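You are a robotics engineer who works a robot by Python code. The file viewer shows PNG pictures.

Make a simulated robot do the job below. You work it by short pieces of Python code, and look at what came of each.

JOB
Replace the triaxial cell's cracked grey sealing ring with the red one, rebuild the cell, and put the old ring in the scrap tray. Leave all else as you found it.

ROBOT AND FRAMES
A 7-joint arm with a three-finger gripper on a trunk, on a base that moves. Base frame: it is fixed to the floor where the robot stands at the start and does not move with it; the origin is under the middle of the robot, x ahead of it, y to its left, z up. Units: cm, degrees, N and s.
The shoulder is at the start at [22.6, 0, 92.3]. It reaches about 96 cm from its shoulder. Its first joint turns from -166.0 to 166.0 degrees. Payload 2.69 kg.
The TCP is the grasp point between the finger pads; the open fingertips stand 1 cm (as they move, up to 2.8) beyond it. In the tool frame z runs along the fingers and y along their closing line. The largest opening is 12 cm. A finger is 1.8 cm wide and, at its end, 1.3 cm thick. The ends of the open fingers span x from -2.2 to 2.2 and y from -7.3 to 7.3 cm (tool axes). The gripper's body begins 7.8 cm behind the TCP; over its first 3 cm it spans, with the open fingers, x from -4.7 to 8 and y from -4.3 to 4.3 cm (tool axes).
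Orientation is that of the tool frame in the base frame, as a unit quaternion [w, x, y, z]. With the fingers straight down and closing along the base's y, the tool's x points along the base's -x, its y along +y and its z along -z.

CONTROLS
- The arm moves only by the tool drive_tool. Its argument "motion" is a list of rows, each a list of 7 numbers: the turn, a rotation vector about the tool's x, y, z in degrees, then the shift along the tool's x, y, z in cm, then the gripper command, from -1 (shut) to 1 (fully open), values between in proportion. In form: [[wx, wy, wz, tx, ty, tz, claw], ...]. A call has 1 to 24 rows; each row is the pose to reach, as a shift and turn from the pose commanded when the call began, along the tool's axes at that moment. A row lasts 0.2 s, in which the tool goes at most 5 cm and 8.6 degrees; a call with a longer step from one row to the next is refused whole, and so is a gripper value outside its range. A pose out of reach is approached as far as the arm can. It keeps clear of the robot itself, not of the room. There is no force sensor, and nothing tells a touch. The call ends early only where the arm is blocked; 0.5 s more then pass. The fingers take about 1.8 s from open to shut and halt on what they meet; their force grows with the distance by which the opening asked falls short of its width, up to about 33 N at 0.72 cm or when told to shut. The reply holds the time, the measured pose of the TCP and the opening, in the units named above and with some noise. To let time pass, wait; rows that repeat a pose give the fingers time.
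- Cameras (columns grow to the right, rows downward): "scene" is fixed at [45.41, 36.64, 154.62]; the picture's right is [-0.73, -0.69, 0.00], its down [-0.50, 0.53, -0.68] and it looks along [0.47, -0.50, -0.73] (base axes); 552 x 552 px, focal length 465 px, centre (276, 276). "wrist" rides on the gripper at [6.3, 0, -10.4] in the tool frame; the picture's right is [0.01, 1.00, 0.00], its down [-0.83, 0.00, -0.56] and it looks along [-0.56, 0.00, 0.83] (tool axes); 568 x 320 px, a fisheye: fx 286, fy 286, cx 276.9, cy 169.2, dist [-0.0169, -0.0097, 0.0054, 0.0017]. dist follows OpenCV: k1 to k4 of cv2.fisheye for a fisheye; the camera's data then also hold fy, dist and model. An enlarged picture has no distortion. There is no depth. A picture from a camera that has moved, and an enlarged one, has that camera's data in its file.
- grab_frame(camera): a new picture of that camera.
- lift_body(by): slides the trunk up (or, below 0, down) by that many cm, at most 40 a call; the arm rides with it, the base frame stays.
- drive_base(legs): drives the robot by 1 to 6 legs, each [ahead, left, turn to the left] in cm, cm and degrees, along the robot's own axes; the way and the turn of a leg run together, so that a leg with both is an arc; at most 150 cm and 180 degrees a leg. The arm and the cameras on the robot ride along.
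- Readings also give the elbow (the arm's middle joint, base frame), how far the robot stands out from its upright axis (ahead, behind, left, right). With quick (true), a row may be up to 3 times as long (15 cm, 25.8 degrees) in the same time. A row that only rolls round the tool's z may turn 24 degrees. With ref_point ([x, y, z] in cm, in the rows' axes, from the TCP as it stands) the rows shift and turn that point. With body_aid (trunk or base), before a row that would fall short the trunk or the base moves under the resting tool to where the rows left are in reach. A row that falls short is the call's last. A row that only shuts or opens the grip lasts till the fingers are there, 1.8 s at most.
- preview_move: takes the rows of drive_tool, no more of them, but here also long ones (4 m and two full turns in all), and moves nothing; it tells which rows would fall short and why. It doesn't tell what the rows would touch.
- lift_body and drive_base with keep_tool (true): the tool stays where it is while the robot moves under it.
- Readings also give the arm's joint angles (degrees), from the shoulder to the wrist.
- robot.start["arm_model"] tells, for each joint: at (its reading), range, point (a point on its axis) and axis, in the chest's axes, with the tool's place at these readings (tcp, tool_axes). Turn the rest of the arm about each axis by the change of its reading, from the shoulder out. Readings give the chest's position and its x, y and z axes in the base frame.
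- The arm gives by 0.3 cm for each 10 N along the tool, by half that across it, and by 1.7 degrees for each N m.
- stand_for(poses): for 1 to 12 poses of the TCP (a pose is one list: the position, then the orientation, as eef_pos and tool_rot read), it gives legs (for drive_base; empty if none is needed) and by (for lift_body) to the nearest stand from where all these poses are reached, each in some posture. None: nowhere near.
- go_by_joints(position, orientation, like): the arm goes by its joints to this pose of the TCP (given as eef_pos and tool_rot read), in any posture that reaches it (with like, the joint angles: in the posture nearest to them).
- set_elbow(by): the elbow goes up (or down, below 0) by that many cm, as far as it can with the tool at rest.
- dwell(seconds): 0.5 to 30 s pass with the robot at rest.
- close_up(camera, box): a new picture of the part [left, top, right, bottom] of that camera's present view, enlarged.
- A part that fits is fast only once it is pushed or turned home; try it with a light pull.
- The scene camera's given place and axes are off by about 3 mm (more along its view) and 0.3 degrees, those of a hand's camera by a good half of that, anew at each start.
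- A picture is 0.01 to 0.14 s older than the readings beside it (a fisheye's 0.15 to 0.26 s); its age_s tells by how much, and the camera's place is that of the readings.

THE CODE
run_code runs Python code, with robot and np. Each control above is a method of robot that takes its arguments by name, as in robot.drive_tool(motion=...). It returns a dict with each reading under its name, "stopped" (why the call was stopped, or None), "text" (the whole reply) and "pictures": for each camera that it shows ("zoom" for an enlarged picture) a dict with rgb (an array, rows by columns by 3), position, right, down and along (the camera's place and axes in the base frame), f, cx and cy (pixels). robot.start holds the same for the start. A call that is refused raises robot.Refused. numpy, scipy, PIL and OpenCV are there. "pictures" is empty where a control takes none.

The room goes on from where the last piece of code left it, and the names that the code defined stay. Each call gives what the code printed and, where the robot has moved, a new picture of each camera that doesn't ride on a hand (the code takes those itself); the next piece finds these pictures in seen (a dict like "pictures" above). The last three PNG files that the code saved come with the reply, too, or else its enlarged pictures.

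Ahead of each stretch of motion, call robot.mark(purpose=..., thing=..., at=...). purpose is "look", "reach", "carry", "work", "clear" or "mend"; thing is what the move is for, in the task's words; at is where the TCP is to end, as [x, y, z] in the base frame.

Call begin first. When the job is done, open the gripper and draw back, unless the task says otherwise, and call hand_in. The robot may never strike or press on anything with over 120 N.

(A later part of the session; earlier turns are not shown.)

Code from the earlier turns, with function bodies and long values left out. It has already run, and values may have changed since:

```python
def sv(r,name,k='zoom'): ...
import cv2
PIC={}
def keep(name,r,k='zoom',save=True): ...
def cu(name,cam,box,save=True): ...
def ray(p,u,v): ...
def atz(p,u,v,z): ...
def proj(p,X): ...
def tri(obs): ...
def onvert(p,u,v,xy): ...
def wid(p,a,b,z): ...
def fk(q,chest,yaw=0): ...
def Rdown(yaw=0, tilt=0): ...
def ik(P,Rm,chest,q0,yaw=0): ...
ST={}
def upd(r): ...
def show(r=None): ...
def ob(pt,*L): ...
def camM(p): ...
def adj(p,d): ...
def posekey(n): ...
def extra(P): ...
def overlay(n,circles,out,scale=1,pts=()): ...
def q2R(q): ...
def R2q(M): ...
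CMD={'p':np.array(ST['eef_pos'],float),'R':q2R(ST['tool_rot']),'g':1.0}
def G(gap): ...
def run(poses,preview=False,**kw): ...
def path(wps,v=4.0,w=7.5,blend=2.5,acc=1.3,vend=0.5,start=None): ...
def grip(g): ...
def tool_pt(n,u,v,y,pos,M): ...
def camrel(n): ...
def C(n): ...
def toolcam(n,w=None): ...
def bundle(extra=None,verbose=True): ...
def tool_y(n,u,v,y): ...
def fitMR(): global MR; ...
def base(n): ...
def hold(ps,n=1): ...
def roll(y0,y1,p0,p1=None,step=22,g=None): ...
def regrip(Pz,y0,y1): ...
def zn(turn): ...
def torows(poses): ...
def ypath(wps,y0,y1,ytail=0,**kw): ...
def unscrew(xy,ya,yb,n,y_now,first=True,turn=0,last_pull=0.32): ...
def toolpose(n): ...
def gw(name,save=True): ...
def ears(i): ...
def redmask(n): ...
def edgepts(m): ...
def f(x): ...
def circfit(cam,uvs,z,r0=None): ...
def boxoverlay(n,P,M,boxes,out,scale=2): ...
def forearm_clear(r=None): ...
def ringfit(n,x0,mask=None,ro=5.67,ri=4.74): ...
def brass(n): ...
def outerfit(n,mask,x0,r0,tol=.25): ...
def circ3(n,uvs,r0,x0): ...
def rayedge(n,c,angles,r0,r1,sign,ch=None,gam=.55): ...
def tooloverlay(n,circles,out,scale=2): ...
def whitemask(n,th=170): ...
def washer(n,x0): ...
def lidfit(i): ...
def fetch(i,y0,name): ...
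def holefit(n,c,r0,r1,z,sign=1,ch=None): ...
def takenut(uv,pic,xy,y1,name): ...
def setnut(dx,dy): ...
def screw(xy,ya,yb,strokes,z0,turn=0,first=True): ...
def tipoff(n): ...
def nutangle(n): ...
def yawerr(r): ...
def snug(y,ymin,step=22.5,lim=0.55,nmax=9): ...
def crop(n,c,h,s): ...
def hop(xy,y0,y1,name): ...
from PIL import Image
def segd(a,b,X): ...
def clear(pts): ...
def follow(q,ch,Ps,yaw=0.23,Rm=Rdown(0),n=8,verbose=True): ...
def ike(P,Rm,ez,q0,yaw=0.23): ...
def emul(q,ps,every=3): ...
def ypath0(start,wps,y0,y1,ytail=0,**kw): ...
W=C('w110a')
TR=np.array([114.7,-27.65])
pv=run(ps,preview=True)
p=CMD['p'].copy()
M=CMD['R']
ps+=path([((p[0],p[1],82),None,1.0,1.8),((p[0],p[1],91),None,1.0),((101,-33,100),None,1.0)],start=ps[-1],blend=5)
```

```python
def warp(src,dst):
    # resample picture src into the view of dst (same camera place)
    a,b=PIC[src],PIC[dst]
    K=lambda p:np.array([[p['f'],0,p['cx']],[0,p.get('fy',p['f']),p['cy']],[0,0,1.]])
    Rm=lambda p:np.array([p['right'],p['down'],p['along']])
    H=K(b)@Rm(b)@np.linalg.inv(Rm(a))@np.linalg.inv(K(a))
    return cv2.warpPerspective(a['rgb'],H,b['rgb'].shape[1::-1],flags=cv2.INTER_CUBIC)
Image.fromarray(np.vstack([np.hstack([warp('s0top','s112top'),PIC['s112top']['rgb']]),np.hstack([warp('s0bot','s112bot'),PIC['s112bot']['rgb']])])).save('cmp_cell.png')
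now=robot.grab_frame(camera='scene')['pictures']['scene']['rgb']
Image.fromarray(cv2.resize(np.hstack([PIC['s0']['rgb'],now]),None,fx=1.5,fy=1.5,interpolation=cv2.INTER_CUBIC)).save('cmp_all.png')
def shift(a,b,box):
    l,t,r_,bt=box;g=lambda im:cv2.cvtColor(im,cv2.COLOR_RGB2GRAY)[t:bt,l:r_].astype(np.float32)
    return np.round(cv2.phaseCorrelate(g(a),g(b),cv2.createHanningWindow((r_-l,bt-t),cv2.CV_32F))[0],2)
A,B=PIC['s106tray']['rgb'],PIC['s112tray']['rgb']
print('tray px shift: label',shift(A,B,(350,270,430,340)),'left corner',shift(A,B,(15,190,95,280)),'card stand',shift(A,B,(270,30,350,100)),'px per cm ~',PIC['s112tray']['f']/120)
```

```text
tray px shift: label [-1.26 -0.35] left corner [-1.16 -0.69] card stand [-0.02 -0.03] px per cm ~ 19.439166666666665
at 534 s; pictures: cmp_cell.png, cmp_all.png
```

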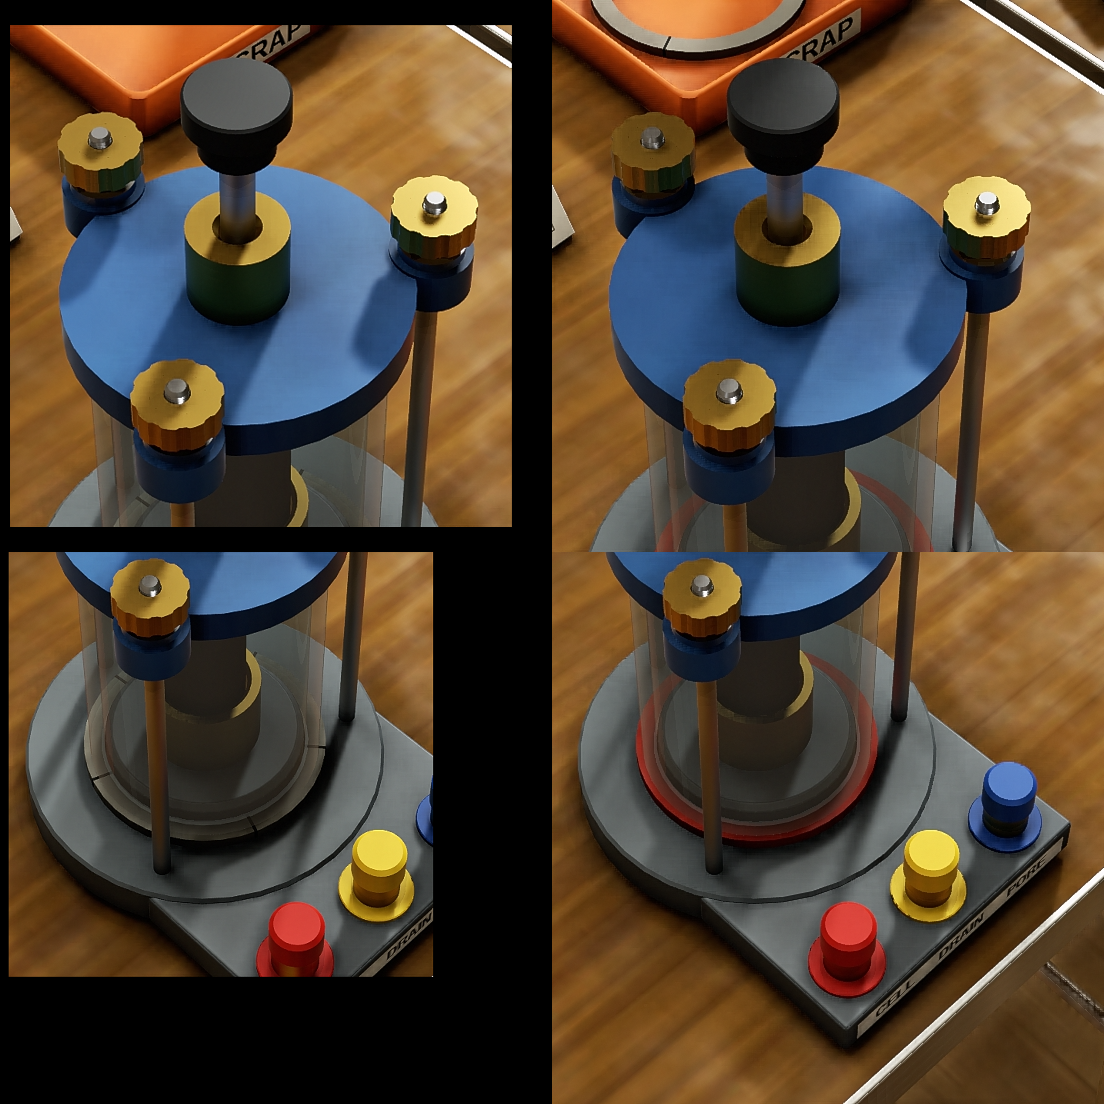

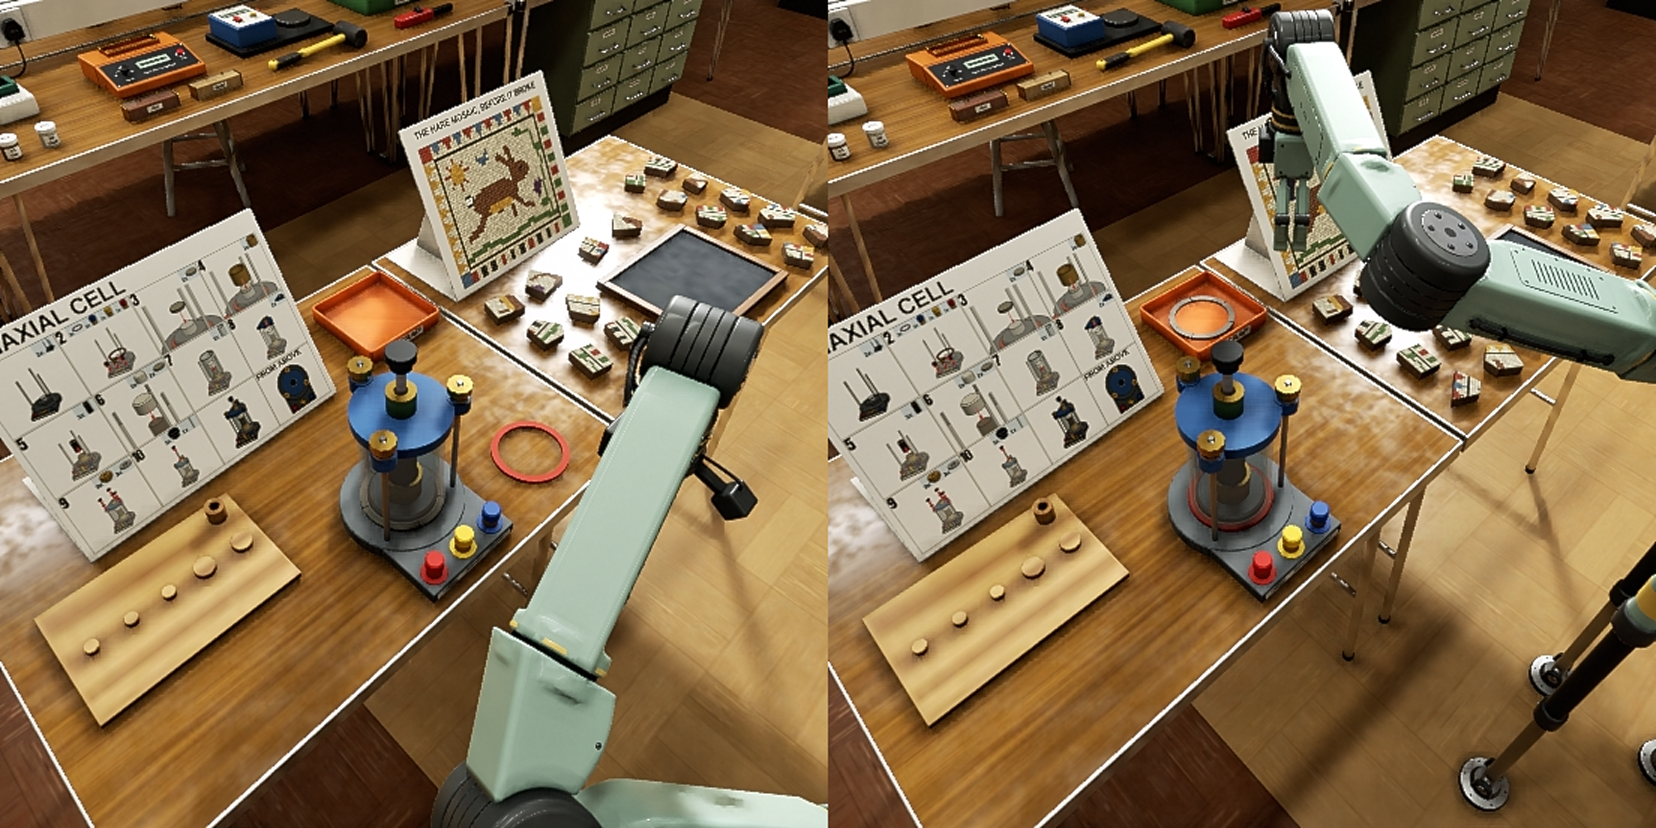

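Request:
hand_in()

```text
Handed in.
```

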